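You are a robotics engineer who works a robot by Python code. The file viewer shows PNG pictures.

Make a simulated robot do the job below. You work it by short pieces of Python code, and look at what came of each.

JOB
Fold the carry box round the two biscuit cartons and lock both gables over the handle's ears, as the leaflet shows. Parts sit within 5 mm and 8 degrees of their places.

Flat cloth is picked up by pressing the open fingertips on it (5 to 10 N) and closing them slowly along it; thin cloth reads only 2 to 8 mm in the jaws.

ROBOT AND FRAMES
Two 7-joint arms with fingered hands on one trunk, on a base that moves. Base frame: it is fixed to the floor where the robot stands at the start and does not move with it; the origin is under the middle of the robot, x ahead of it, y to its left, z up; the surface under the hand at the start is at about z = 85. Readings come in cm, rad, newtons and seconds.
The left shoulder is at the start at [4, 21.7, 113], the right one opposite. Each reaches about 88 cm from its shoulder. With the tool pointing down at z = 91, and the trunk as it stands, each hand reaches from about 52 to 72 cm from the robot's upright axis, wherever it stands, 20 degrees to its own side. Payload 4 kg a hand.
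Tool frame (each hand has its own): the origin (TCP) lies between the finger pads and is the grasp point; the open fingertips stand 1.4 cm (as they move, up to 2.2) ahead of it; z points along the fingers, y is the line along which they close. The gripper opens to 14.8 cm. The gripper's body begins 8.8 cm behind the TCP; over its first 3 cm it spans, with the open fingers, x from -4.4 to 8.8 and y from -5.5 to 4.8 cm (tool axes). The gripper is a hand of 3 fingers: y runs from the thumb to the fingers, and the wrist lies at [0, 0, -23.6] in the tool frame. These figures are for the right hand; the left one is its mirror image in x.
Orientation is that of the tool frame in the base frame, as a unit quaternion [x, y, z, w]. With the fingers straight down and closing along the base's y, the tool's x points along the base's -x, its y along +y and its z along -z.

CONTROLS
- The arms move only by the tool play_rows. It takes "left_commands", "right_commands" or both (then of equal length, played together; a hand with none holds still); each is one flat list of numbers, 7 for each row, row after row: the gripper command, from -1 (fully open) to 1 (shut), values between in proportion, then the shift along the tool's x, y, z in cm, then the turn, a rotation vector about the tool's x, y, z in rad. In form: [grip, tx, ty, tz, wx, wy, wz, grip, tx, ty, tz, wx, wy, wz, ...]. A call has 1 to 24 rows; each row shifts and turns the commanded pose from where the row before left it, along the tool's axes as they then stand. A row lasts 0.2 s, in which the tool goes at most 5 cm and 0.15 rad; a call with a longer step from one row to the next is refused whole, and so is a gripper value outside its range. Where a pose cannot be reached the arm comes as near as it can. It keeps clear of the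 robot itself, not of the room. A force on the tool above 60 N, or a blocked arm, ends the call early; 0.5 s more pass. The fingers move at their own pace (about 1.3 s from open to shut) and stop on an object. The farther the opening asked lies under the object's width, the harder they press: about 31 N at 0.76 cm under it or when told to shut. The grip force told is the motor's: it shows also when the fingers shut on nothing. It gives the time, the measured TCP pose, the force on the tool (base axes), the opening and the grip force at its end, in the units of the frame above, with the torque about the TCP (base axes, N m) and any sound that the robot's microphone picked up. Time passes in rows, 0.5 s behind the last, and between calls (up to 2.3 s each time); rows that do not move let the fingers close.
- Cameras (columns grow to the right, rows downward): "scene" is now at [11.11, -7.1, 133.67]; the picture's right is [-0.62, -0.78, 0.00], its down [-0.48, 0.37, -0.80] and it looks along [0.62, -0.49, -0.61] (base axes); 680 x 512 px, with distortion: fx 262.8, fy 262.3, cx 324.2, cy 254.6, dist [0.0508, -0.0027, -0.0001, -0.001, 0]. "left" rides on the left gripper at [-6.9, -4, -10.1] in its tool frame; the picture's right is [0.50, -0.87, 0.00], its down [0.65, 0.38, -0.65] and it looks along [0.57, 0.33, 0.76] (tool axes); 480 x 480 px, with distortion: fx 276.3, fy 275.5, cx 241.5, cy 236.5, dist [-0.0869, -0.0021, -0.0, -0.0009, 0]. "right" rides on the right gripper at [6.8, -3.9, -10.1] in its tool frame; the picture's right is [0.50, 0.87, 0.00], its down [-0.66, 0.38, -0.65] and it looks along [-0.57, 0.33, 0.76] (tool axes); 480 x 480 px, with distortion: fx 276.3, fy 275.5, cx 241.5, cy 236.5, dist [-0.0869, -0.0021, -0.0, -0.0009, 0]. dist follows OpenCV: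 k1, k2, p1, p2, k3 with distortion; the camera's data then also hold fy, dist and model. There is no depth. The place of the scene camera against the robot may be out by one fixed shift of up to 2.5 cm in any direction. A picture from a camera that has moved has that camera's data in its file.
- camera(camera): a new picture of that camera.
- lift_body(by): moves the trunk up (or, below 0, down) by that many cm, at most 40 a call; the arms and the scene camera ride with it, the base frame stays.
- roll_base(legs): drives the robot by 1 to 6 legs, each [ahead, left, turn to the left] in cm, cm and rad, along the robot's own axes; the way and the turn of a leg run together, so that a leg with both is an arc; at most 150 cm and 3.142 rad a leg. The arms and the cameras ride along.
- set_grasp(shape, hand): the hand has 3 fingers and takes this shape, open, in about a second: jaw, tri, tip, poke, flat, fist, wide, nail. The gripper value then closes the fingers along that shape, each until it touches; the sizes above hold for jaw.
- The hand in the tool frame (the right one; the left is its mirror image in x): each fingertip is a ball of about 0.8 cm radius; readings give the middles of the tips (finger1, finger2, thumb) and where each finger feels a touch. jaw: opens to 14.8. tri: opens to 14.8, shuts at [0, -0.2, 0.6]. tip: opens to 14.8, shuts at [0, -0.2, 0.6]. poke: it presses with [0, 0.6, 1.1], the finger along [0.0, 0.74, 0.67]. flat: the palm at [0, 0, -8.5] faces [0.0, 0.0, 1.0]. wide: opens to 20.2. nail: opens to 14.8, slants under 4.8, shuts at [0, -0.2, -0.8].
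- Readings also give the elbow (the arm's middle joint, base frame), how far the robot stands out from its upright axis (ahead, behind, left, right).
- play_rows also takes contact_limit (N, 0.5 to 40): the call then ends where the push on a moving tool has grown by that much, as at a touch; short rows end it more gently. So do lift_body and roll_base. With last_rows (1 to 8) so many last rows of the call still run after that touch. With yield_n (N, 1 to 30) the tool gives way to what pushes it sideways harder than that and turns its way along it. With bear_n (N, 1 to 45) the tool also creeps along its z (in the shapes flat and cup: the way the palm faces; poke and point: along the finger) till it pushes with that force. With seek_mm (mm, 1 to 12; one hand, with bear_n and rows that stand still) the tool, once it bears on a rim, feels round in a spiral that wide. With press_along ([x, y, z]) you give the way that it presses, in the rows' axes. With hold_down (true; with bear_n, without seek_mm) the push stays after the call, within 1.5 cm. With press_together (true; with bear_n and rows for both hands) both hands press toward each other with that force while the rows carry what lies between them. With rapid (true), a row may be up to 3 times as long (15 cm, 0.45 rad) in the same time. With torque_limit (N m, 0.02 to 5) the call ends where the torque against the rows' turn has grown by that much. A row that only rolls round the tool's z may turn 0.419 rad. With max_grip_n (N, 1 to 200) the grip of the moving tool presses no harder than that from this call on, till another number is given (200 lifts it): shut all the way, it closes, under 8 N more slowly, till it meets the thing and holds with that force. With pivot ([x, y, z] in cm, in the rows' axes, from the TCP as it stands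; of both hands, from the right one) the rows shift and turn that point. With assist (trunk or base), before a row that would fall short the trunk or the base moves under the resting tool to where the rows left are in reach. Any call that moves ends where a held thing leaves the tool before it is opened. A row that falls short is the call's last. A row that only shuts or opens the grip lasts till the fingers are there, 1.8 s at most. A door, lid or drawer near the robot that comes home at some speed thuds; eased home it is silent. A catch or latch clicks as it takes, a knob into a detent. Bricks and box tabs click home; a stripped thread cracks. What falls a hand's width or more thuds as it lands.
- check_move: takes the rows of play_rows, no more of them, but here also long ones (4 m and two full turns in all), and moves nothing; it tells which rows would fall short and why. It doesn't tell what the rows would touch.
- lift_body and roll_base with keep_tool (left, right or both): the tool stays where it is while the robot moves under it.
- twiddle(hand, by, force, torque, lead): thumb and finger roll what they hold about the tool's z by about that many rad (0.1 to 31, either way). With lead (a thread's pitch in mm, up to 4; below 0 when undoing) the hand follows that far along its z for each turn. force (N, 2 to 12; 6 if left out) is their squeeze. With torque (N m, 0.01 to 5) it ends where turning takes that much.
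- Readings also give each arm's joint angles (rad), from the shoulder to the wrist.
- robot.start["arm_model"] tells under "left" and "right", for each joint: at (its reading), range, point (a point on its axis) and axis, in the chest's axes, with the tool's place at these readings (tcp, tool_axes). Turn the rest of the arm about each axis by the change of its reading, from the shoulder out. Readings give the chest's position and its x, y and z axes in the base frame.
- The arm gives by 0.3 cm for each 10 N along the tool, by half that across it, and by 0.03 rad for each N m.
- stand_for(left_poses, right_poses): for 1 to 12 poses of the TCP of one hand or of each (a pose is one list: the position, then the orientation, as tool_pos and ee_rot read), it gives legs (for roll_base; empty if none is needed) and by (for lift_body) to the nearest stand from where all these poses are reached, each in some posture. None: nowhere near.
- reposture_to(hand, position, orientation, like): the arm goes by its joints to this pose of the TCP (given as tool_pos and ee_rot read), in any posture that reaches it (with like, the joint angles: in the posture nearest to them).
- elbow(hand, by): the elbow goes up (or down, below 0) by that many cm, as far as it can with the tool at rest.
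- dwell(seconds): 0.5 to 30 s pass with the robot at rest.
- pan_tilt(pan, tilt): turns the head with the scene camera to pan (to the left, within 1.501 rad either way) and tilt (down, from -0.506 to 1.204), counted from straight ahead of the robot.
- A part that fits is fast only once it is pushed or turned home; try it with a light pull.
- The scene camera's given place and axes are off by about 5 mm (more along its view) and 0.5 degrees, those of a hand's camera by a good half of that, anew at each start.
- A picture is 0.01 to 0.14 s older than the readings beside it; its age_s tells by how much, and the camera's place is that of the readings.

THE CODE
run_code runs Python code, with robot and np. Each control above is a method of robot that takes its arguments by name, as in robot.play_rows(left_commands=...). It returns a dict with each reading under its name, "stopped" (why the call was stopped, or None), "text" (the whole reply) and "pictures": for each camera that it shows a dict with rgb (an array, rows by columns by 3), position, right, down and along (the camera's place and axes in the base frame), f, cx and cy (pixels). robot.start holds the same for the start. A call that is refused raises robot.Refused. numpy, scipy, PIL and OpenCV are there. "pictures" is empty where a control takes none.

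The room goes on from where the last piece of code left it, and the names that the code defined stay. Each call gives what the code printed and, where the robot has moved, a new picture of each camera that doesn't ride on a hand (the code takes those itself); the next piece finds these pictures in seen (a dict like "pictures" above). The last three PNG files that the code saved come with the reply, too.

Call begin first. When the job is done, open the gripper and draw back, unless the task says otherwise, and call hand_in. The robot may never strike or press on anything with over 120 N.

Request:
begin()

```text
The code runs in /workdir/runs/start0.
time_s: 0.0
left_tool_pos: [44.54, -7.91, 116.82]
left_ee_rot: [-0.001, 1.0, 0.0, 0.001]
left_wrist_force: [0.0, 0.1, -0.1]
left_moment: [0.0, 0.01, 0.0]
left_grip_width: 14.76
left_grip_force: 0.1
left_shape: jaw
left_fingertips: [[-7.19, 4.16, 0.59], [7.09, 4.14, 0.68], [-0.06, -8.14, 0.64]]
left_joint angles: [2.164, -0.031, -1.557, 1.194, -1.794, 2.211, -1.065]
left_elbow: [34.27, 17.54, 133.29]
right_tool_pos: [38.01, -44.47, 111.07]
right_ee_rot: [0.002, 1.0, 0.001, -0.001]
right_wrist_force: [-0.4, 0.6, -0.2]
right_moment: [0.03, 0.0, -0.01]
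right_grip_width: 14.78
right_grip_force: 0.1
right_shape: jaw
right_fingertips: [[7.06, 4.12, 0.54], [-7.04, 4.11, 0.65], [0.05, -8.22, 0.64]]
right_joint angles: [-0.159, 2.201, 0.279, 1.765, -1.532, 1.843, 1.311]
right_elbow: [10.54, -50.86, 134.45]
trunk travel left (down, up): [-30.0, 20.6]
robot x, y, heading: [-0.19, 0.06, 0.002]
stands out: [54.1, 27.6, 27.6, 58.7]
chest position: [0.5, -0.14, 112.95]
chest axes: [[1.0, 0.0, -0.0037], [0.0, 1.0, 0.0022], [0.0037, -0.0022, 1.0]]
head pan, tilt: [-0.668, 0.646]
at 0 s; pictures: scene
```

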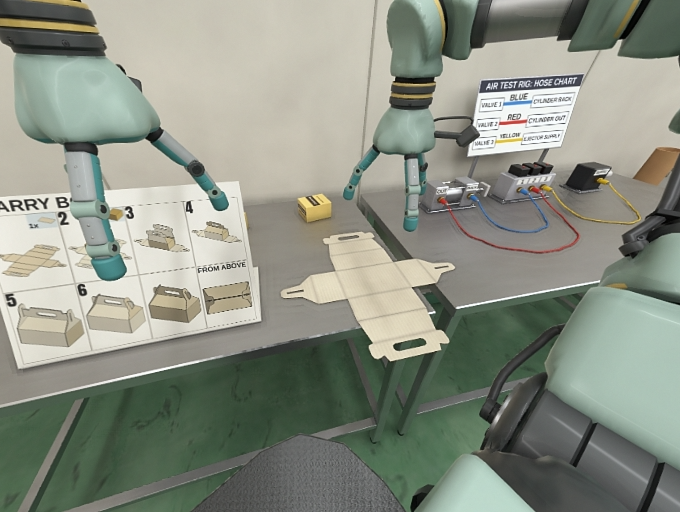

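```python
import numpy as np, cv2
from PIL import Image
print(robot.start.keys())
for k,v in robot.start.items():
    if k not in('pictures','text'): print(k, v)
p=robot.start['pictures']['scene']
print({k:v for k,v in p.items() if k!='rgb'})
Image.fromarray(p['rgb']).resize((1700,1280),Image.LANCZOS).save('scene0.png')
l=robot.camera(camera='left'); r=robot.camera(camera='right')
print(l.keys())
print(l['text'])
Image.fromarray(l['pictures']['left']['rgb']).resize((960,960),Image.LANCZOS).save('l0.png')
Image.fromarray(r['pictures']['right']['rgb']).resize((960,960),Image.LANCZOS).save('r0.png')
```

```text
dict_keys(['stopped', 'text', 'time_s', 'left_tool_pos', 'left_ee_rot', 'left_wrist_force', 'left_moment', 'left_grip_width', 'left_grip_force', 'left_shape', 'left_fingertips', 'left_joint angles', 'left_elbow', 'right_tool_pos', 'right_ee_rot', 'right_wrist_force', 'right_moment', 'right_grip_width', 'right_grip_force', 'right_shape', 'right_fingertips', 'right_joint angles', 'right_elbow', 'trunk travel left (down, up)', 'robot x, y, heading', 'stands out', 'chest position', 'chest axes', 'head pan, tilt', 'pictures', 'arm_model'])
stopped None
time_s 0.0
left_tool_pos [44.54, -7.91, 116.82]
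left_ee_rot [-0.001, 1.0, 0.0, 0.001]
left_wrist_force [0.0, 0.1, -0.1]
left_moment [0.0, 0.01, 0.0]
left_grip_width 14.76
left_grip_force 0.1
left_shape jaw
left_fingertips [[-7.19, 4.16, 0.59], [7.09, 4.14, 0.68], [-0.06, -8.14, 0.64]]
left_joint angles [2.164, -0.031, -1.557, 1.194, -1.794, 2.211, -1.065]
left_elbow [34.27, 17.54, 133.29]
right_tool_pos [38.01, -44.47, 111.07]
right_ee_rot [0.002, 1.0, 0.001, -0.001]
right_wrist_force [-0.4, 0.6, -0.2]
right_moment [0.03, 0.0, -0.01]
right_grip_width 14.78
right_grip_force 0.1
right_shape jaw
right_fingertips [[7.06, 4.12, 0.54], [-7.04, 4.11, 0.65], [0.05, -8.22, 0.64]]
right_joint angles [-0.159, 2.201, 0.279, 1.765, -1.532, 1.843, 1.311]
right_elbow [10.54, -50.86, 134.45]
trunk travel left (down, up) [-30.0, 20.6]
robot x, y, heading [-0.19, 0.06, 0.002]
stands out [54.1, 27.6, 27.6, 58.7]
chest position [0.5, -0.14, 112.95]
chest axes [[1.0, 0.0, -0.0037], [0.0, 1.0, 0.0022], [0.0037, -0.0022, 1.0]]
head pan, tilt [-0.668, 0.646]
arm_model {'left': {'at': [2.16438, -0.03124, -1.55614, 1.19328, -1.79507, 2.21151, -1.06517], 'range': [[-1.15192, 2.96706], [-0.40143, 2.56563], [-2.56563, 2.56563], [0.03491, 2.51327], [-2.86234, 2.86234], [-2.86234, 2.86234], [-3.00197, 3.00197]], 'point': [[3.58, 14.89, 0.06], [3.58, 21.91, 0.05], [12.64, 21.58, 6.21], [33.66, 17.81, 20.57], [38.43, 10.48, 23.96], [43.59, -7.28, 27.82], [43.63, -7.31, 22.32]], 'axis': [[0.0, -1.0, 0.0022], [-0.5625, 0.0018, 0.8268], [-0.8264, 0.03, -0.5623], [0.562, -0.0165, -0.827], [-0.2729, 0.9401, -0.2042], [0.4145, 0.7608, 0.4993], [-0.0066, 0.0047, 1.0]], 'slides': [False, False, False, False, False, False, False], 'tcp': [43.74, -7.39, 4.25], 'tool_axes': [[-1.0, -0.0023, -0.0066], [-0.0022, 1.0, -0.0047], [0.0066, -0.0047, -1.0]]}, 'right':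 {'at': [-0.15882, 2.20016, 0.27978, 1.76488, -1.53222, 1.84359, 1.31057], 'range': [[-1.15192, 2.96706], [-0.40143, 2.56563], [-2.56563, 2.56563], [0.03491, 2.51327], [-2.86234, 2.86234], [-2.86234, 2.86234], [-3.00197, 3.00197]], 'point': [[3.58, -14.39, 0.13], [3.58, -21.4, 0.14], [4.58, -30.25, 6.54], [9.86, -50.39, 21.67], [19.12, -49.87, 23.06], [37.03, -43.92, 22.26], [37.07, -43.94, 16.76]], 'axis': [[0.0, -1.0, 0.0022], [-0.988, 0.0004, 0.1544], [0.0909, -0.8071, 0.5834], [-0.1528, 0.5676, 0.809], [0.948, 0.3154, -0.0422], [0.2276, 0.8347, -0.5014], [0.0074, -0.0035, -1.0]], 'slides': [False, False, False, False, False, False, False], 'tcp': [37.21, -44.0, -1.31], 'tool_axes': [[-1.0, 0.0014, -0.0074], [0.0014, 1.0, -0.0035], [0.0074, -0.0035, -1.0]]}}
{'position': array([ 11.11,  -7.1 , 133.67]), 'right': array([-6.197e-01, -7.848e-01,  6.000e-04]), 'down': array([-0.4753,  0.3748, -0.796 ]), 'along': array([ 0.6245, -0.4935, -0.6053]), 'f': 262.8, 'cx': 324.2, 'cy': 254.6, 'fy': 262.3, 'dist': array([ 0.0508, -0.0027, -0.0001, -0.001 ,  0.    ]), 'model': 'radial', 'age_s': 0.037}
dict_keys(['stopped', 'text', 'taken', 'pictures'])
taken
at 0 s; pictures: scene0.png, l0.png, r0.png
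```

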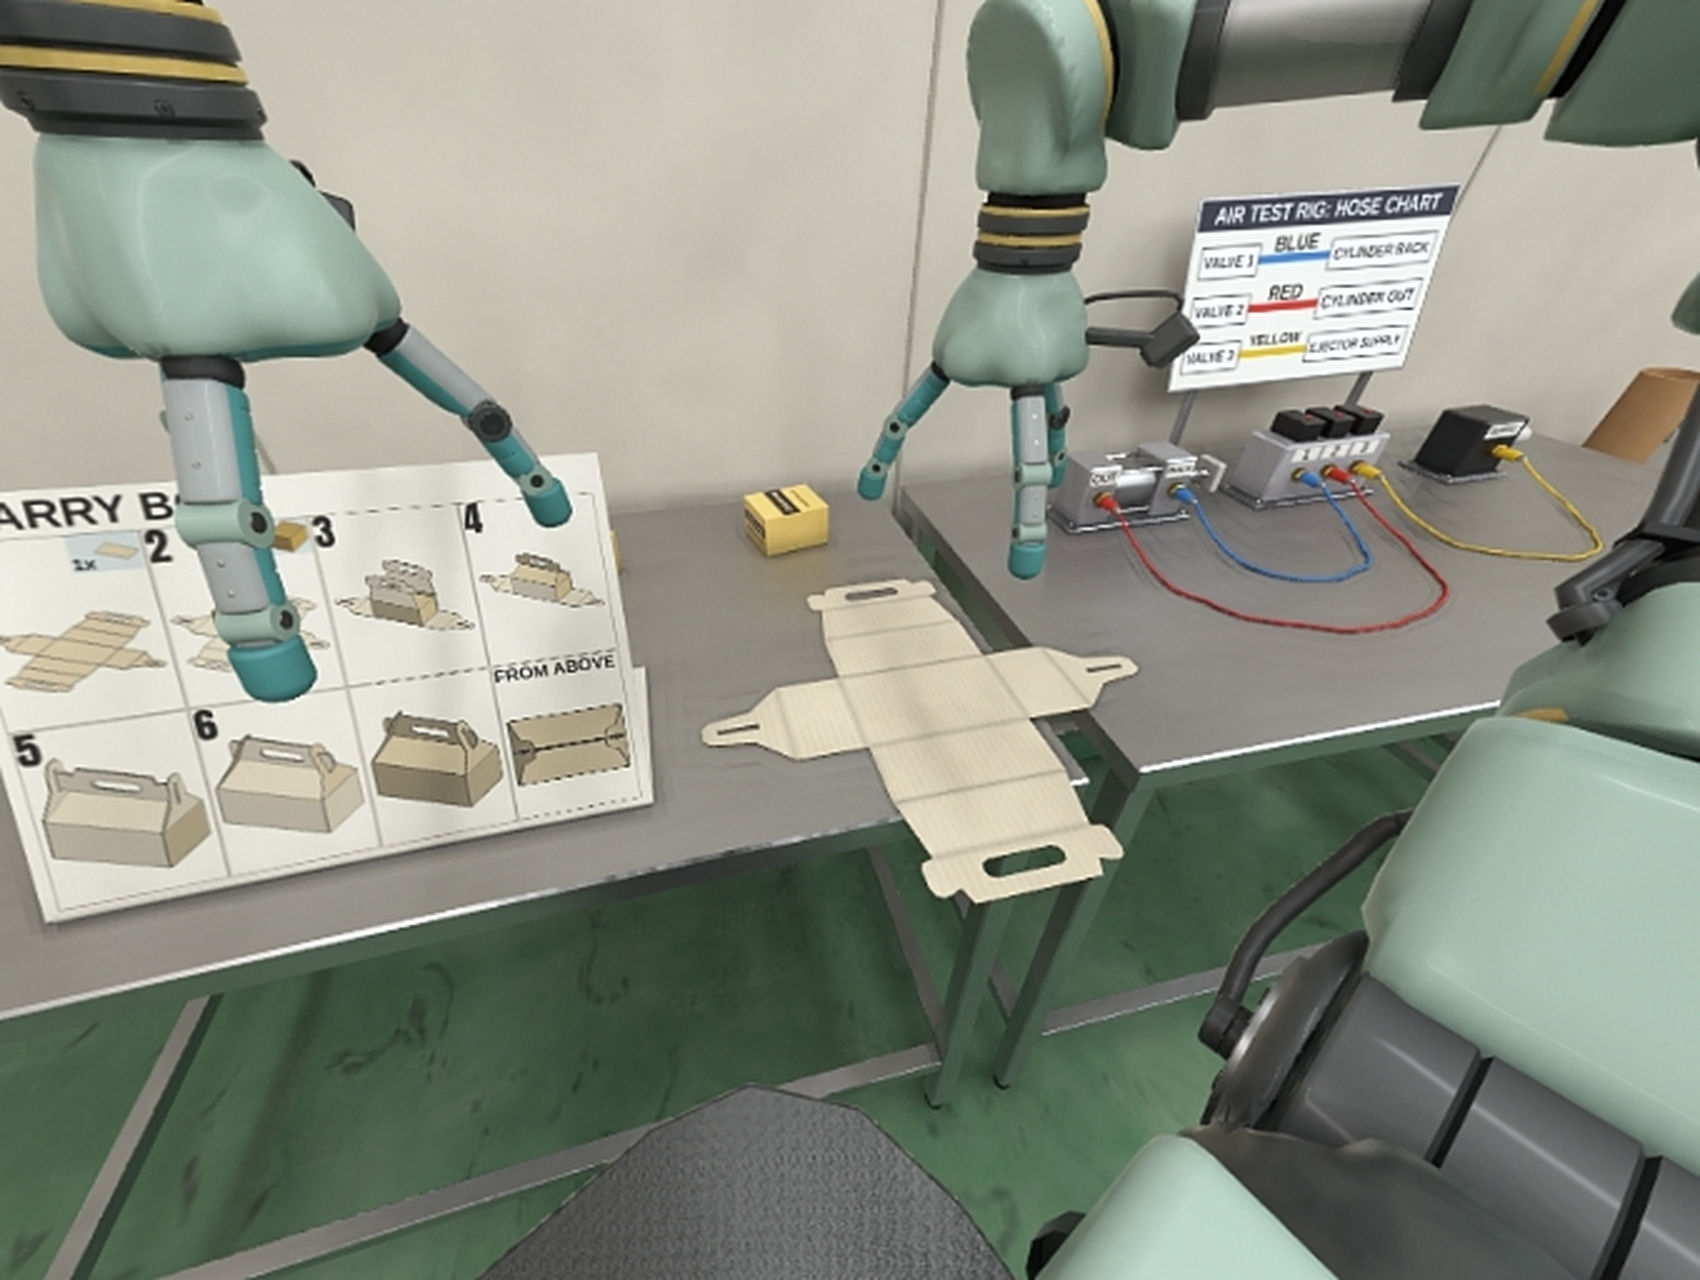

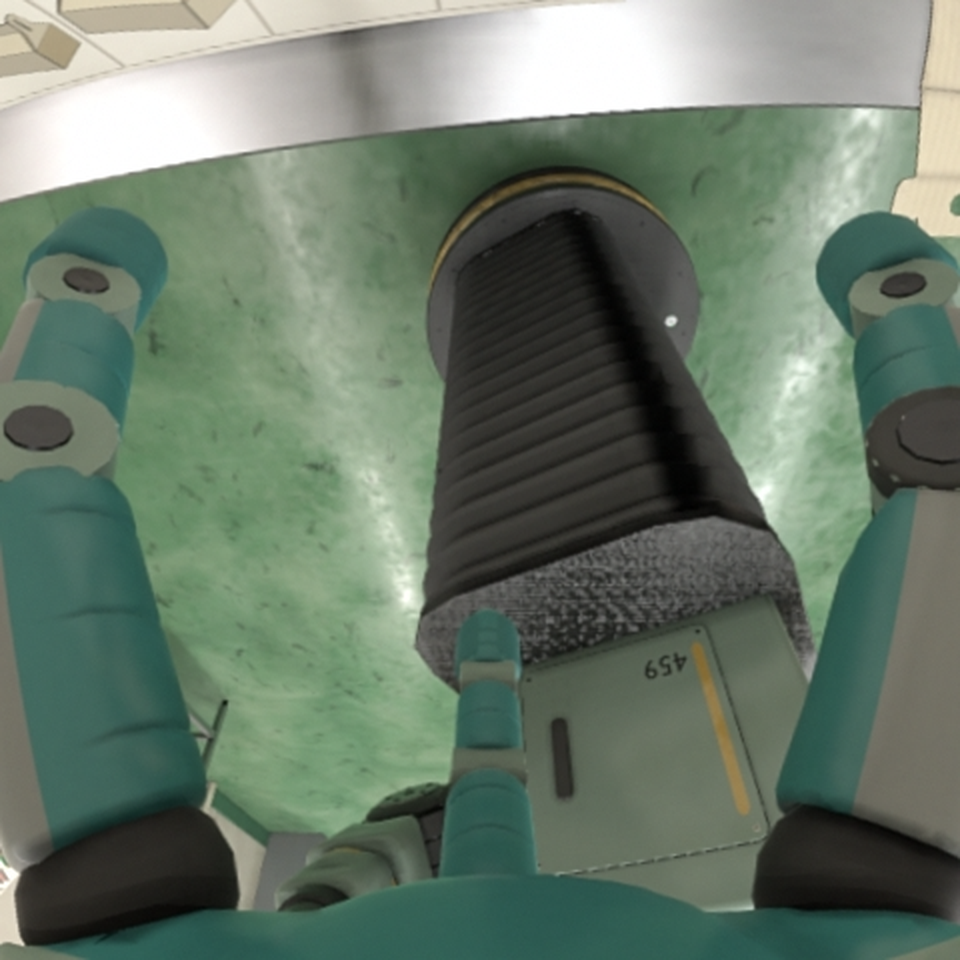

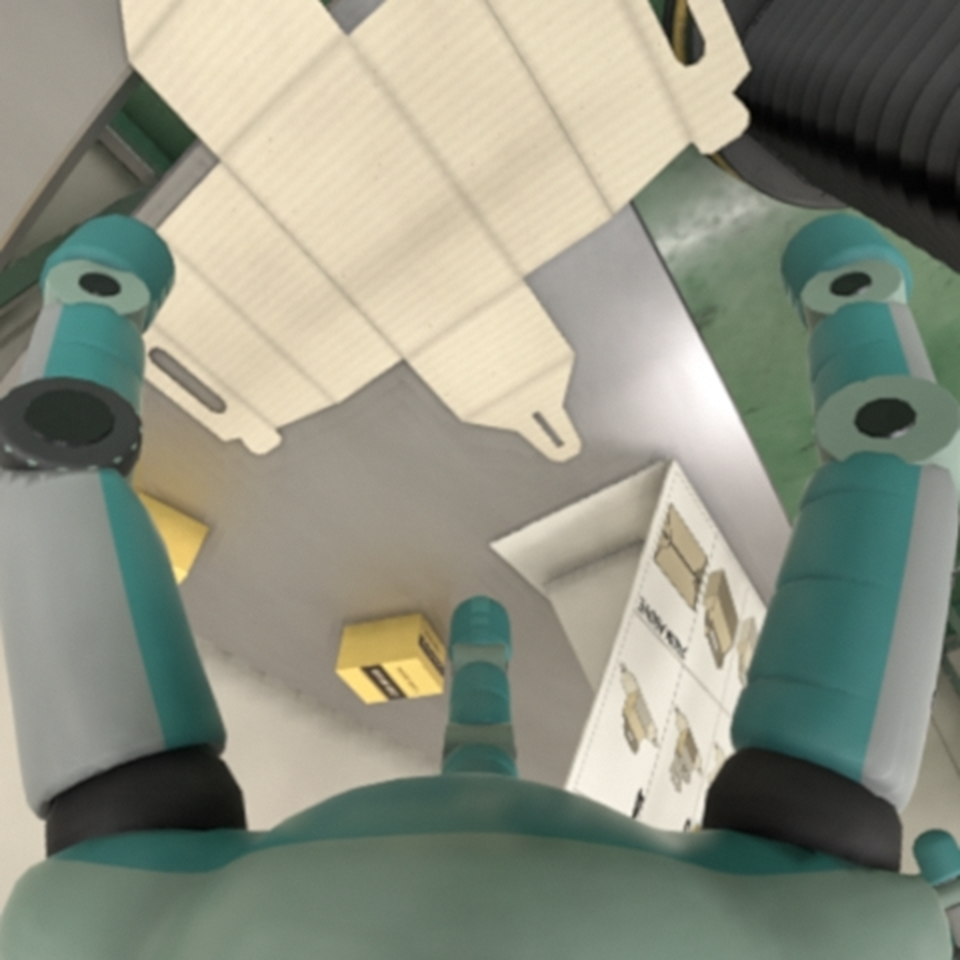

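```python
import numpy as np, cv2, time
from PIL import Image, ImageDraw
from scipy.spatial.transform import Rotation as Rot
np.set_printoptions(precision=2, suppress=True, linewidth=150)
S={'last':robot.start,'grip':{'left':-1,'right':-1}}
def upd(r):
    if 'left_tool_pos' in r: S['last']=r
    return r
def pose(h):
    r=S['last']; return np.array(r[h+'_tool_pos'],float), Rot.from_quat(r[h+'_ee_rot'])
def Kd(p):
    return np.array([[p['f'],0,p['cx']],[0,p.get('fy',p['f']),p['cy']],[0,0,1.]]), np.array(p.get('dist',np.zeros(5)),float)
def camR(p): 
    M=np.array([p['right'],p['down'],p['along']],float)
    U,_,Vt=np.linalg.svd(M); return U@Vt
def ray(p,uv):
    K,d=Kd(p)
    n=cv2.undistortPointsIter(np.array(uv,float).reshape(-1,1,2),K,d,None,None,(3,100,1e-9)).reshape(-1,2)
    v=np.c_[n,np.ones(len(n))]@camR(p)
    return v/np.linalg.norm(v,axis=1)[:,None]
def hit(p,uv,z):
    v=ray(p,uv); o=np.array(p['position'],float)
    return o+v*((z-o[2])/v[:,2])[:,None]
def proj(p,X):
    K,d=Kd(p); X=np.array(X,float).reshape(-1,3)
    c=(X-np.array(p['position']))@camR(p).T
    return cv2.projectPoints(c,np.zeros(3),np.zeros(3),K,d)[0].reshape(-1,2)
def tri(obs):
    A=np.zeros((3,3));b=np.zeros(3)
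    for p,uv in obs:
        v=ray(p,[uv])[0];M=np.eye(3)-np.outer(v,v);A+=M;b+=M@np.array(p['position'])
    X=np.linalg.solve(A,b)
    return X,[np.round(proj(p,X)[0]-uv,1) for p,uv in obs]
def cam(c):
    return robot.camera(camera=c)['pictures'][c]
def save(p,name,s=2,box=None):
    im=Image.fromarray(p['rgb'])
    if box: im=im.crop(box)
    im.resize((int(im.width*s),int(im.height*s)),Image.LANCZOS).save(name)
def ortho(p,z,x0,x1,y0,y1,res=15,name=None,grid=5):
    # top view: up = +x, left = +y
    xs=np.arange(x1,x0,-1/res); ys=np.arange(y1,y0,-1/res)
    Y,X=np.meshgrid(ys,xs)
    P=np.c_[X.ravel(),Y.ravel(),np.full(X.size,z)]
    K,d=Kd(p); c=(P-np.array(p['position']))@camR(p).T
    a=c[:,0]/c[:,2]; b=c[:,1]/c[:,2]; r2=a*a+b*b
    k=1+d[0]*r2+d[1]*r2*r2
    u=K[0,0]*(a*k+2*d[2]*a*b+d[3]*(r2+2*a*a))+K[0,2]; v=K[1,1]*(b*k+d[2]*(r2+2*b*b)+2*d[3]*a*b)+K[1,2]
    bad=(c[:,2]<=0)|(r2>3); u[bad]=-9; v[bad]=-9
    im=cv2.remap(p['rgb'],u.reshape(X.shape).astype('f'),v.reshape(X.shape).astype('f'),cv2.INTER_CUBIC)
    I=Image.fromarray(im)
    if grid:
        D=ImageDraw.Draw(I,'RGBA')
        for x in np.arange(np.ceil(x0/grid)*grid,x1,grid):
            D.line([(0,(x1-x)*res),(I.width,(x1-x)*res)],fill=(255,0,0,70)); D.text((2,(x1-x)*res),'%g'%x,fill=(255,0,0,255))
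        for y in np.arange(np.ceil(y0/grid)*grid,y1,grid):
            D.line([((y1-y)*res,0),((y1-y)*res,I.height)],fill=(255,0,0,70)); D.text(((y1-y)*res+2,2),'%g'%y,fill=(255,0,0,255))
    if name: I.save(name)
    return I
def rows_between(p0,R0,wps,g,step=4.0,ang=0.14,n=None):
    rows=[]; p=p0.copy(); R=R0
    for w in wps:
        p1=np.array(w[0],float); R1=w[1] if w[1] is not None else R
        gg=w[2] if len(w)>2 else g
        rv=(R.inv()*R1).as_rotvec()
        k=n or max(1,int(np.ceil(np.linalg.norm(p1-p)/step-1e-6)),int(np.ceil(np.linalg.norm(rv)/ang-1e-6)))
        d=(p1-p)/k
        for i in range(k):
            rows.append([gg,*R.inv().apply(d),*(rv/k)])
            R=R*Rot.from_rotvec(rv/k); p=p+d
        g=gg
    return rows
def brief(r,hs=('left','right')):
    s='t=%.1f stopped=%s'%(r['time_s'],r['stopped'])
    for h in hs:
        R=Rot.from_quat(r[h+'_ee_rot']).as_matrix()
        s+='\n %s p=%s z=%s y=%s F=%s w=%.2f g=%.1f'%(h,np.array(r[h+'_tool_pos']),R[:,2],R[:,1],np.array(r[h+'_wrist_force']),r[h+'_grip_width'],r[h+'_grip_force'])
    for k in r:
        if any(t in k for t in ('touch','sound','short','note','heard','feel')): s+='\n  %s: %s'%(k,r[k])
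    print(s)
def flat(rows): return [float(x) for r in rows for x in r]
def go(h,wps,g=None,step=4.0,ang=0.14,quiet=False,check=False,**kw):
    if g is None: g=S['grip'][h]
    p,R=pose(h); rows=rows_between(p,R,wps,g,step,ang)
    if check:
        r=robot.check_move(**{h+'_commands':flat(rows[:24])}); print(r['text']); return r
    for i in range(0,len(rows),24):
        r=upd(robot.play_rows(**{h+'_commands':flat(rows[i:i+24])},**kw))
        S['grip'][h]=rows[min(i+23,len(rows)-1)][0]
        if r['stopped']: break
    if not quiet: brief(r,(h,))
    return r
def RZY(z,y):
    z=np.array(z,float); z/=np.linalg.norm(z); y=np.array(y,float); y=y-z*(y@z); y/=np.linalg.norm(y)
    return Rot.from_matrix(np.c_[np.cross(y,z),y,z])
DOWN=RZY([0,0,-1],[0,1,0])
sc0=robot.start['pictures']['scene']; r0=r['pictures']['right']
ortho(sc0,85,15,100,-75,25,10,'o.png')
r=go('left',[([40,25,122],None)])
print(r['text'])
upd(robot.pan_tilt(pan=-0.1,tilt=0.6))
p=cam('scene'); save(p,'leaf.png',4,(130,130,530,400))
```

```text
t=3.1 stopped=None
 left p=[ 39.65  25.23 122.17] z=[ 0.  0. -1.] y=[-0.  1.  0.] F=[ 0.2  0.5 -0.5] w=14.76 g=0.0
time_s: 3.1
left_tool_pos: [39.65, 25.23, 122.17]
left_ee_rot: [-0.001, 1.0, 0.0, 0.0]
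left_wrist_force: [0.2, 0.5, -0.5]
left_moment: [-0.01, -0.03, 0.0]
left_grip_width: 14.76
left_grip_force: 0.0
left_shape: jaw
left_fingertips: [[-7.19, 4.16, 0.59], [7.09, 4.14, 0.68], [-0.06, -8.14, 0.64]]
left_joint angles: [2.471, 0.757, -1.805, 1.653, -1.834, 2.457, -1.581]
left_elbow: [22.24, 44.42, 134.96]
right_tool_pos: [38.04, -44.42, 111.09]
right_ee_rot: [0.002, 1.0, 0.001, -0.001]
right_wrist_force: [0.4, 0.2, -0.1]
right_moment: [-0.04, -0.01, -0.02]
right_grip_width: 14.78
right_grip_force: 0.2
right_shape: jaw
right_fingertips: [[7.06, 4.12, 0.54], [-7.04, 4.11, 0.65], [0.05, -8.22, 0.64]]
right_joint angles: [-0.162, 2.199, 0.279, 1.759, -1.532, 1.845, 1.304]
right_elbow: [10.4, -50.66, 134.34]
left joints allow a turn about the tool's z of: [1.396, -4.712]
trunk travel left (down, up): [-30.0, 20.6]
robot x, y, heading: [-0.19, 0.06, 0.002]
stands out: [49.2, 27.6, 52.0, 58.5]
chest position: [0.44, -0.14, 112.8]
chest axes: [[1.0, 0.0001, -0.0033], [-0.0001, 1.0, 0.0007], [0.0033, -0.0007, 1.0]]
head pan, tilt: [-0.668, 0.646]
at 4 s; pictures: scene, o.png, leaf.png
```

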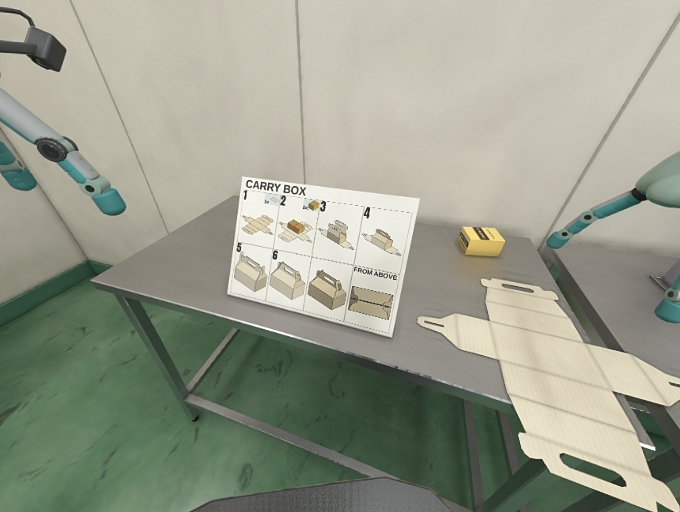

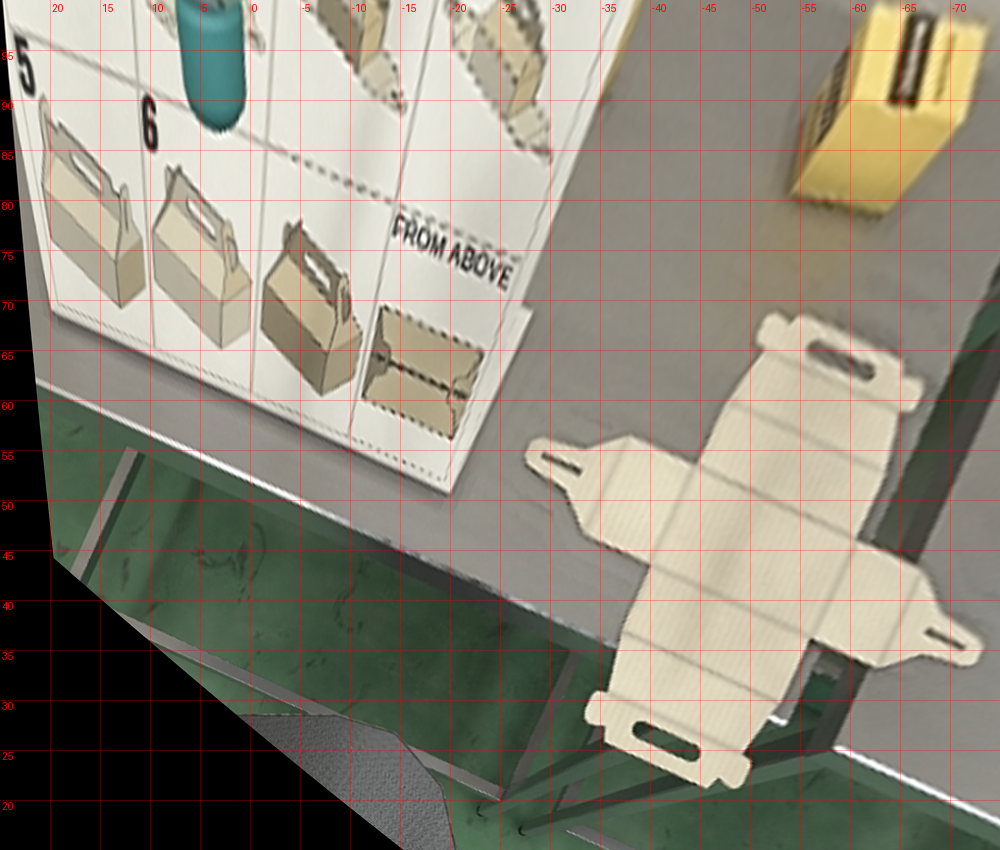

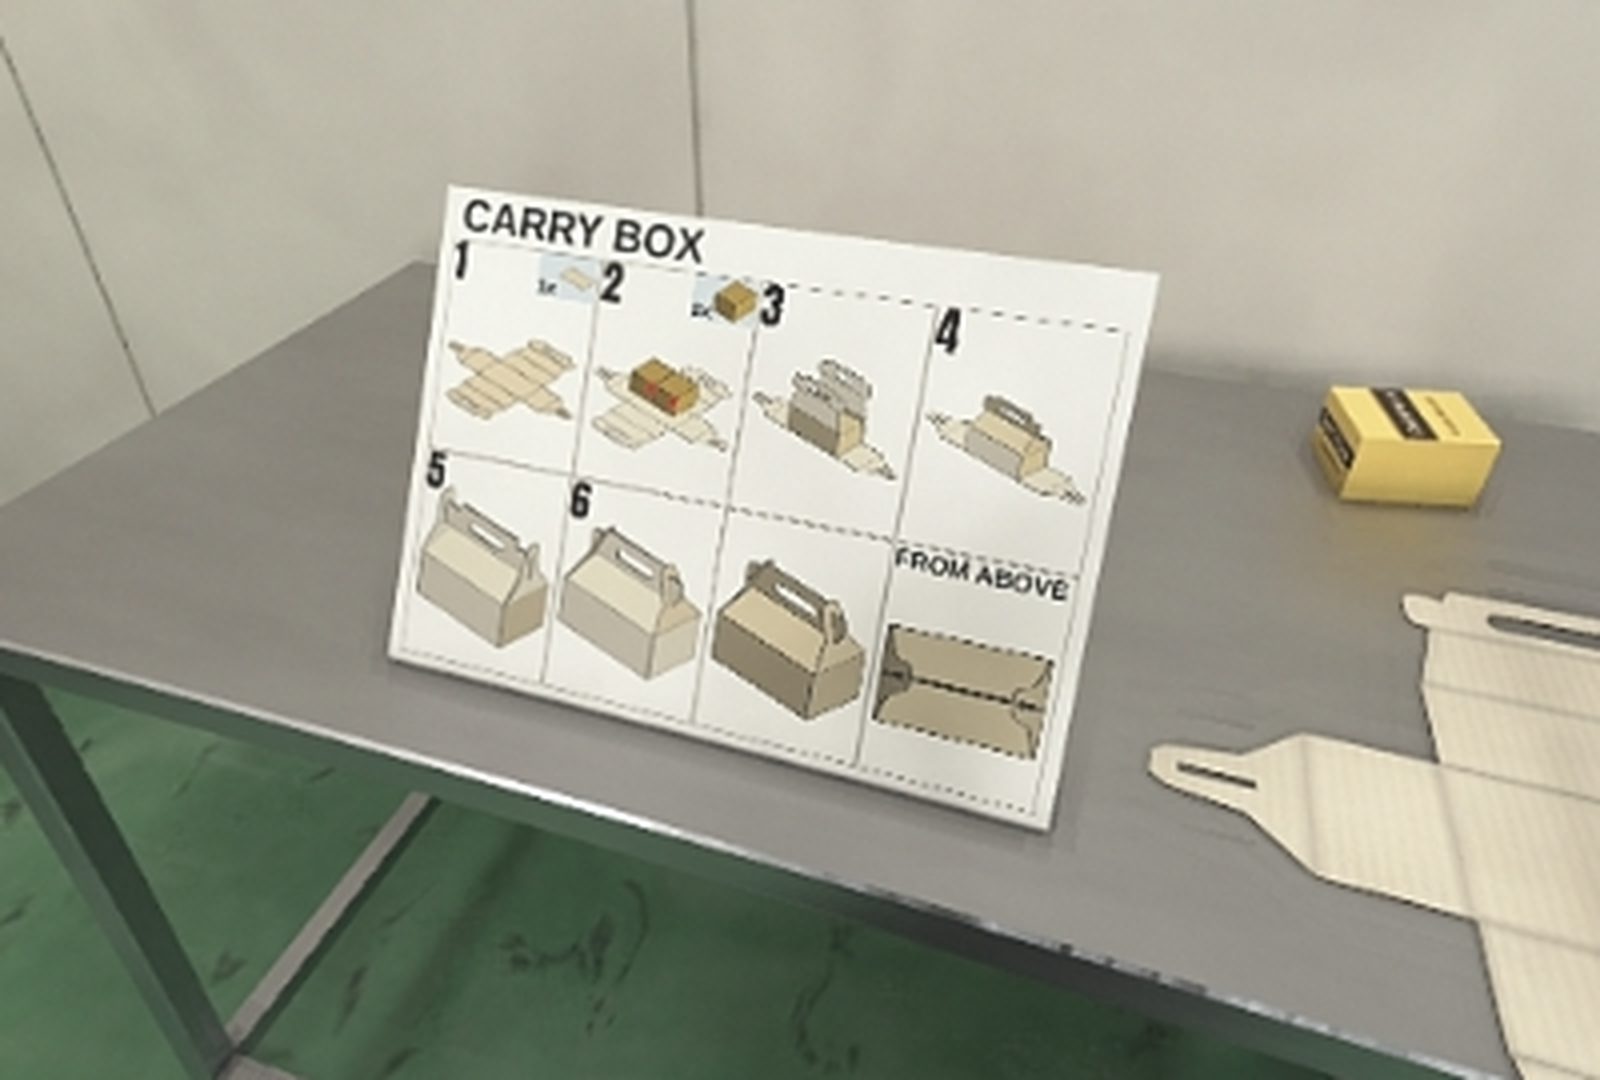

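```python
sc1=p
def c4(u,v): return [130+u/4-0.375,130+v/4-0.375]
BL,BR=hit(sc1,[c4(388,655),c4(1050,828)],85.3)
print(BL,BR,np.linalg.norm(BL-BR))
e=(BR-BL)/np.linalg.norm(BR-BL)
for B,uv in((BL,c4(448,185)),(BR,c4(1158,272))):
    v=ray(sc1,[uv])[0];o=sc1['position']; t=((B-o)@e)/(v@e); print(o+t*v, t)
print(tri([(sc0,[598/2.5,454/2.5]),(sc1,c4(1158,272))]))
print(sc1['position'],sc0['position'])
print(tri([(sc0,[703/2.5,734/2.5]),(r0,[566/2,461/2]),(sc1,c4(1148,760))]))
```

```text
[68.5  19.62 85.3 ] [ 50.32 -20.16  85.3 ] 43.73267386935609
[ 82.68  13.13 112.27] 73.88916059101334
[ 67.47 -28.   110.96] 64.51071922486953
(array([ 63.97, -26.26, 112.37]), [array([-0.1, -0.4]), array([-0.1,  0.4])])
[ 13.58  -1.2  134.17] [ 11.11  -7.1  133.67]
(array([ 53.97, -27.49,  85.61]), [array([0.7, 1.9]), array([-1.1,  4.4]), array([1.1, 1.1])])
at 4 s; pictures: none, as the robot has not moved
```

```python
CAM={'left':(np.array([-6.9,-4,-10.1]),np.array([[0.5,-0.87,0],[0.65,0.38,-0.65],[0.57,0.33,0.76]])),
     'right':(np.array([6.8,-3.9,-10.1]),np.array([[0.5,0.87,0],[-0.66,0.38,-0.65],[-0.57,0.33,0.76]]))}
def campose(h,pos,target,down):
    a=np.array(target,float)-pos; a/=np.linalg.norm(a); d=np.array(down,float); d=d-a*(d@a); d/=np.linalg.norm(d)
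    Mw=np.array([np.cross(d,a),d,a]); U,_,Vt=np.linalg.svd(CAM[h][1]); Mt=U@Vt
    R=Rot.from_matrix(Mw.T@Mt)
    return np.array(pos)-R.apply(CAM[h][0]),R
n=np.array([-0.796,0.363,0.485]); C=np.array([66,-3.3,98.7])
P,R=campose('left',C+n*25+np.array([0,0,6])-e*6,C-e*6+np.array([2,-1,4]),[0,0,1])
print(P,R.as_matrix())
Rm=Rot.from_rotvec([0,0,1.6])*DOWN
go('left',[([42,22,120],Rm),(P,R)],check=True,ang=0.15)
print(robot.stand_for(left_poses=[[*P,*R.as_quat()]]))
```

```text
[ 58.4    6.7  109.83] [[ 0.95  0.07  0.29]
 [ 0.11 -0.98 -0.14]
 [ 0.28  0.16 -0.95]]
every row is in reach
left fingertips at the last pose, as now bent (base frame): [[52.3, 1.7, 107.8], [65.9, 3.3, 111.7], [58.2, 14.6, 107.7]]
{'stopped': None, 'text': 'legs: []\nby: 10.0', 'legs': [], 'by': 10.0, 'pictures': {}}
at 4 s; pictures: scene
```

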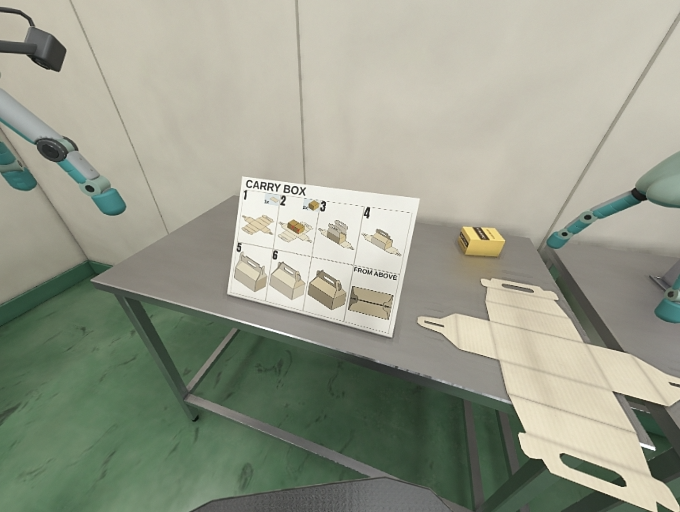

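```python
go('left',[([42,22,120],Rm),(P,R)],ang=0.15)
p=cam('left'); Image.fromarray(p['rgb']).rotate(180).resize((1440,1440),Image.LANCZOS).save('a.png')
go('left',[(P+e*16,R)])
p=cam('left'); Image.fromarray(p['rgb']).rotate(180).resize((1440,1440),Image.LANCZOS).save('b.png')
```

```text
t=9.6 stopped=None
 left p=[ 58.62   6.43 109.6 ] z=[ 0.29 -0.13 -0.95] y=[ 0.07 -0.98  0.16] F=[ 0.  -0.2  0.6] w=14.76 g=0.2
t=10.9 stopped=None
 left p=[ 51.71  -7.59 110.17] z=[ 0.29 -0.13 -0.95] y=[ 0.07 -0.99  0.16] F=[-0.4  0.1  0.3] w=14.76 g=0.0
at 11 s; pictures: scene, a.png, b.png
```

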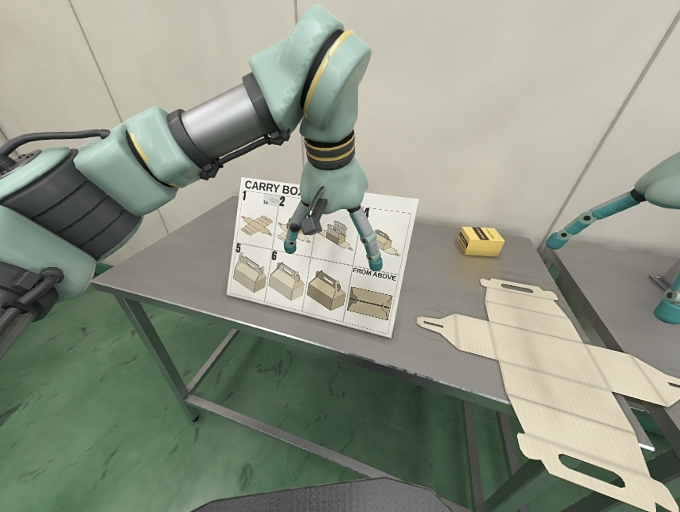

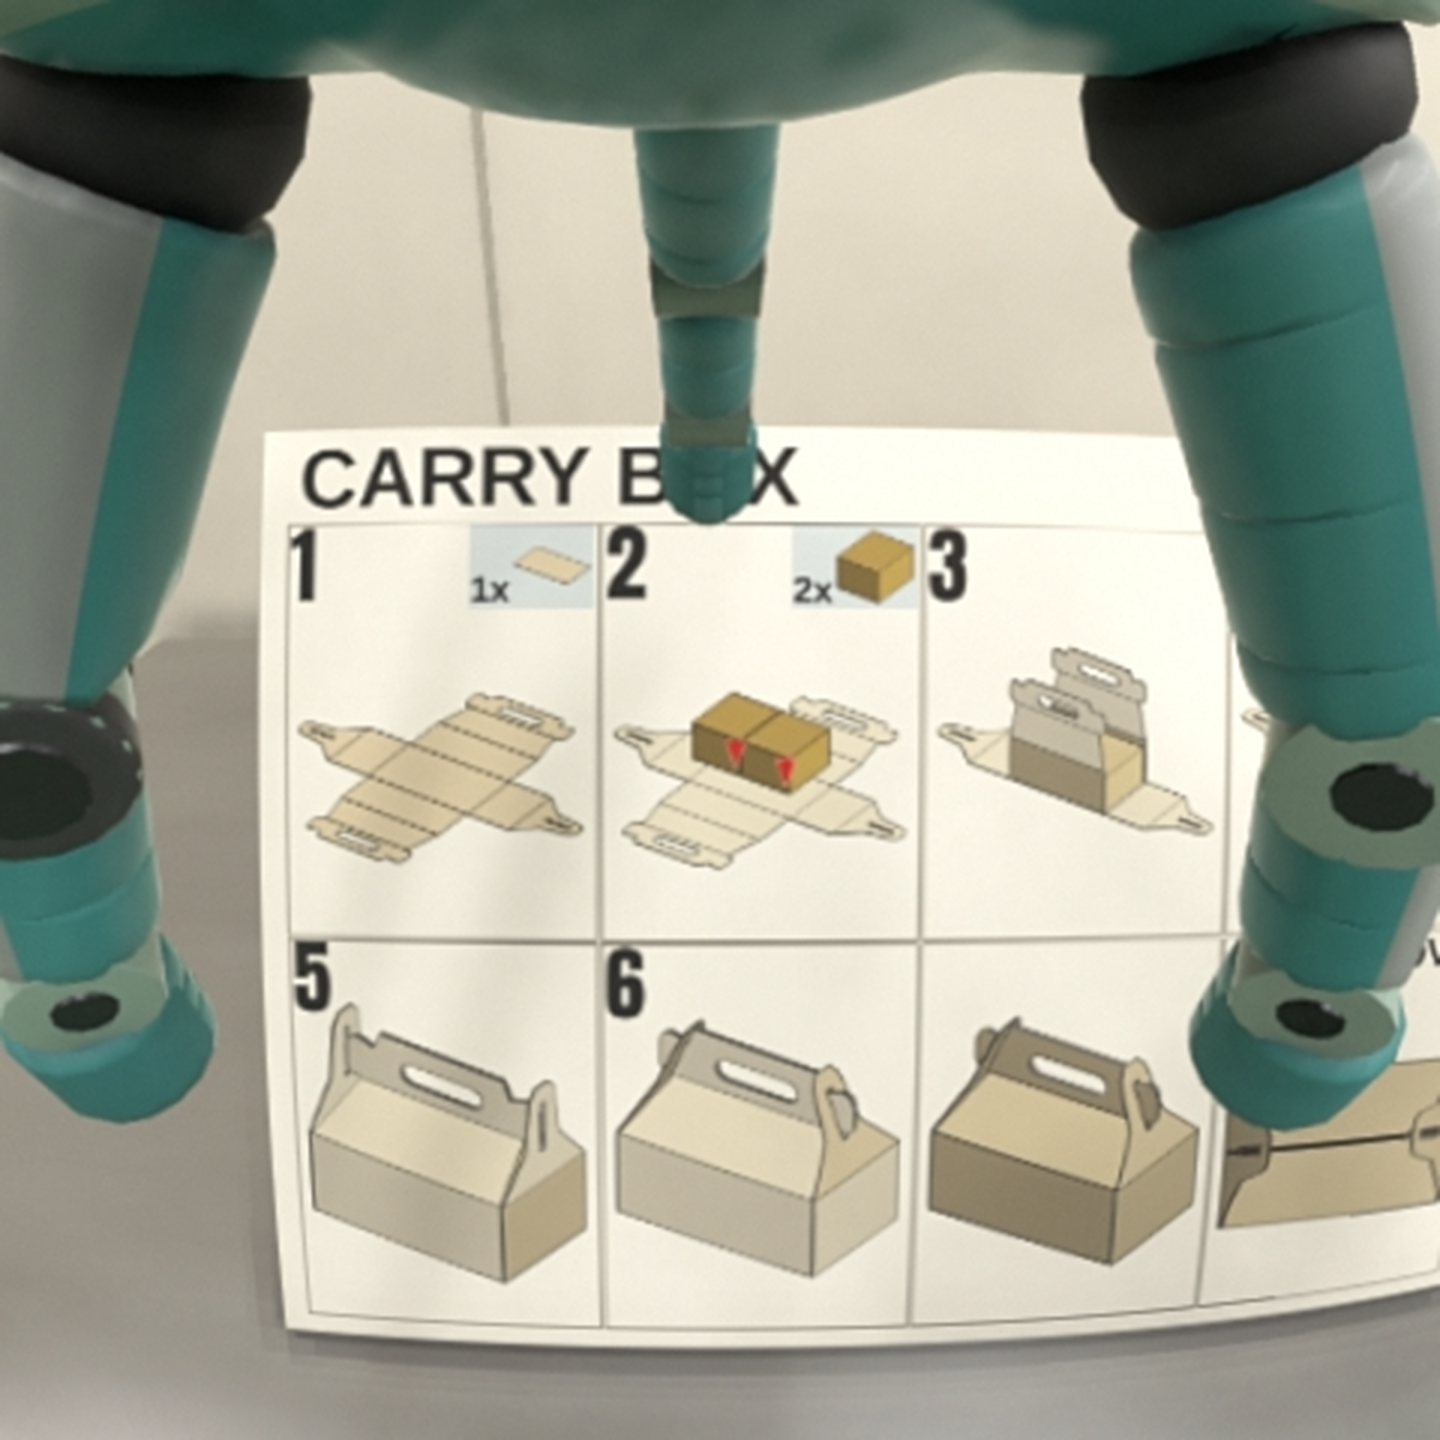

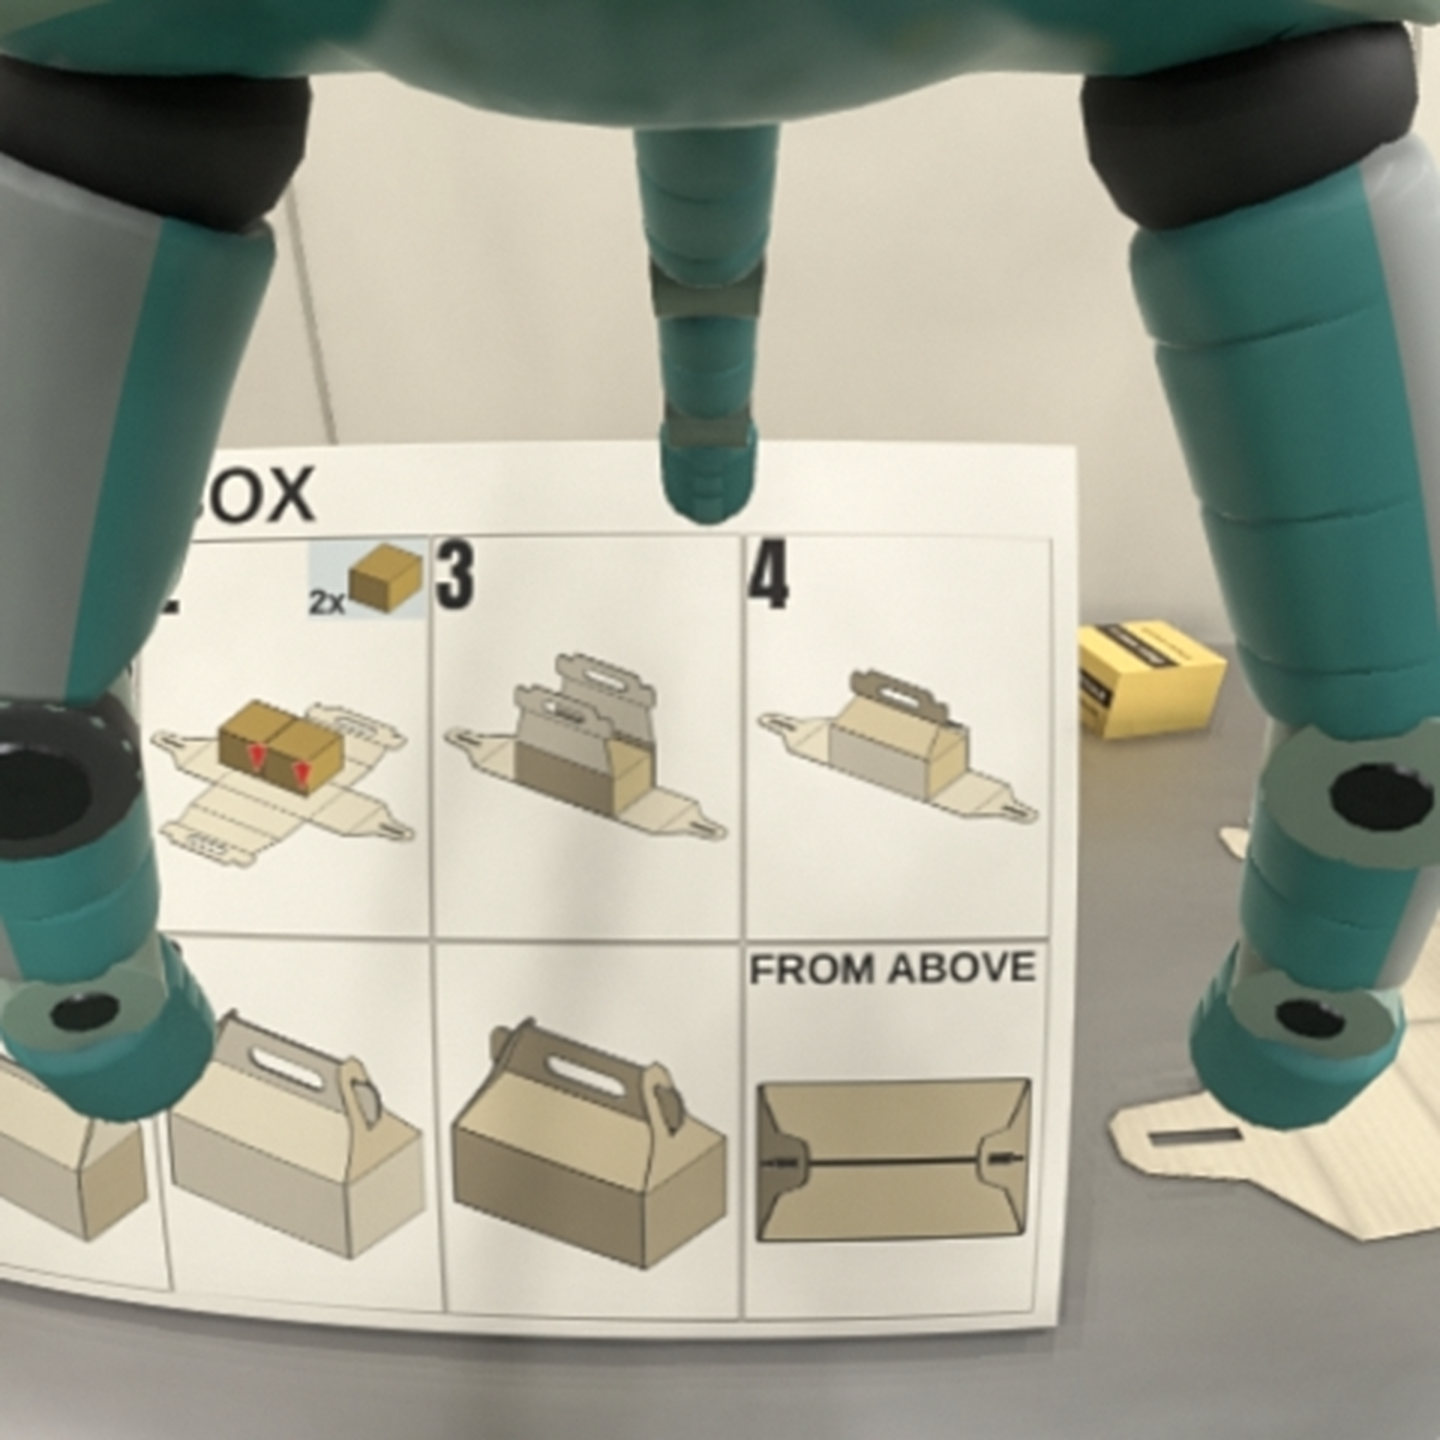

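```python
go('left',[([42,5,120],R),([38,22,120],Rm),([36,25,120],DOWN)],ang=0.15)
upd(robot.lift_body(by=10))
upd(robot.pan_tilt(pan=-1.4,tilt=1.0)); p=cam('scene'); save(p,'a.png',1.5)
upd(robot.pan_tilt(pan=-0.8,tilt=0.9)); sc2=cam('scene'); save(sc2,'b.png',2)
print(S['last']['text'])
```

```text
t=17.6 stopped=None
 left p=[ 35.98  25.   119.59] z=[ 0. -0. -1.] y=[ 0.  1. -0.] F=[0.4 0.2 0.4] w=14.76 g=0.0
time_s: 22.7
left_tool_pos: [35.99, 25.05, 129.4]
left_ee_rot: [-0.001, 1.0, -0.001, 0.0]
left_wrist_force: [0.4, 0.8, 0.4]
left_moment: [0.01, 0.02, 0.02]
left_grip_width: 14.76
left_grip_force: 0.0
left_shape: jaw
left_fingertips: [[-7.19, 4.16, 0.59], [7.09, 4.14, 0.68], [-0.06, -8.14, 0.64]]
left_joint angles: [2.436, 0.843, -1.716, 1.859, -1.773, 2.4, -1.391]
left_elbow: [21.74, 46.78, 142.99]
right_tool_pos: [38.06, -44.34, 121.13]
right_ee_rot: [0.002, 1.0, 0.001, -0.001]
right_wrist_force: [0.5, -0.8, 0.5]
right_moment: [-0.01, -0.02, -0.01]
right_grip_width: 14.78
right_grip_force: 0.1
right_shape: jaw
right_fingertips: [[7.06, 4.12, 0.54], [-7.04, 4.11, 0.65], [0.05, -8.22, 0.64]]
right_joint angles: [-0.161, 2.199, 0.278, 1.761, -1.531, 1.843, 1.306]
right_elbow: [10.49, -50.75, 144.31]
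trunk travel left (down, up): [-40.0, 10.6]
robot x, y, heading: [-0.19, 0.06, 0.002]
stands out: [46.3, 27.6, 53.9, 58.5]
chest position: [0.41, -0.13, 122.86]
chest axes: [[1.0, 0.0, -0.0031], [0.0, 1.0, 0.0006], [0.0031, -0.0006, 1.0]]
head pan, tilt: [-0.799, 0.901]
at 23 s; pictures: scene, a.png, b.png
```

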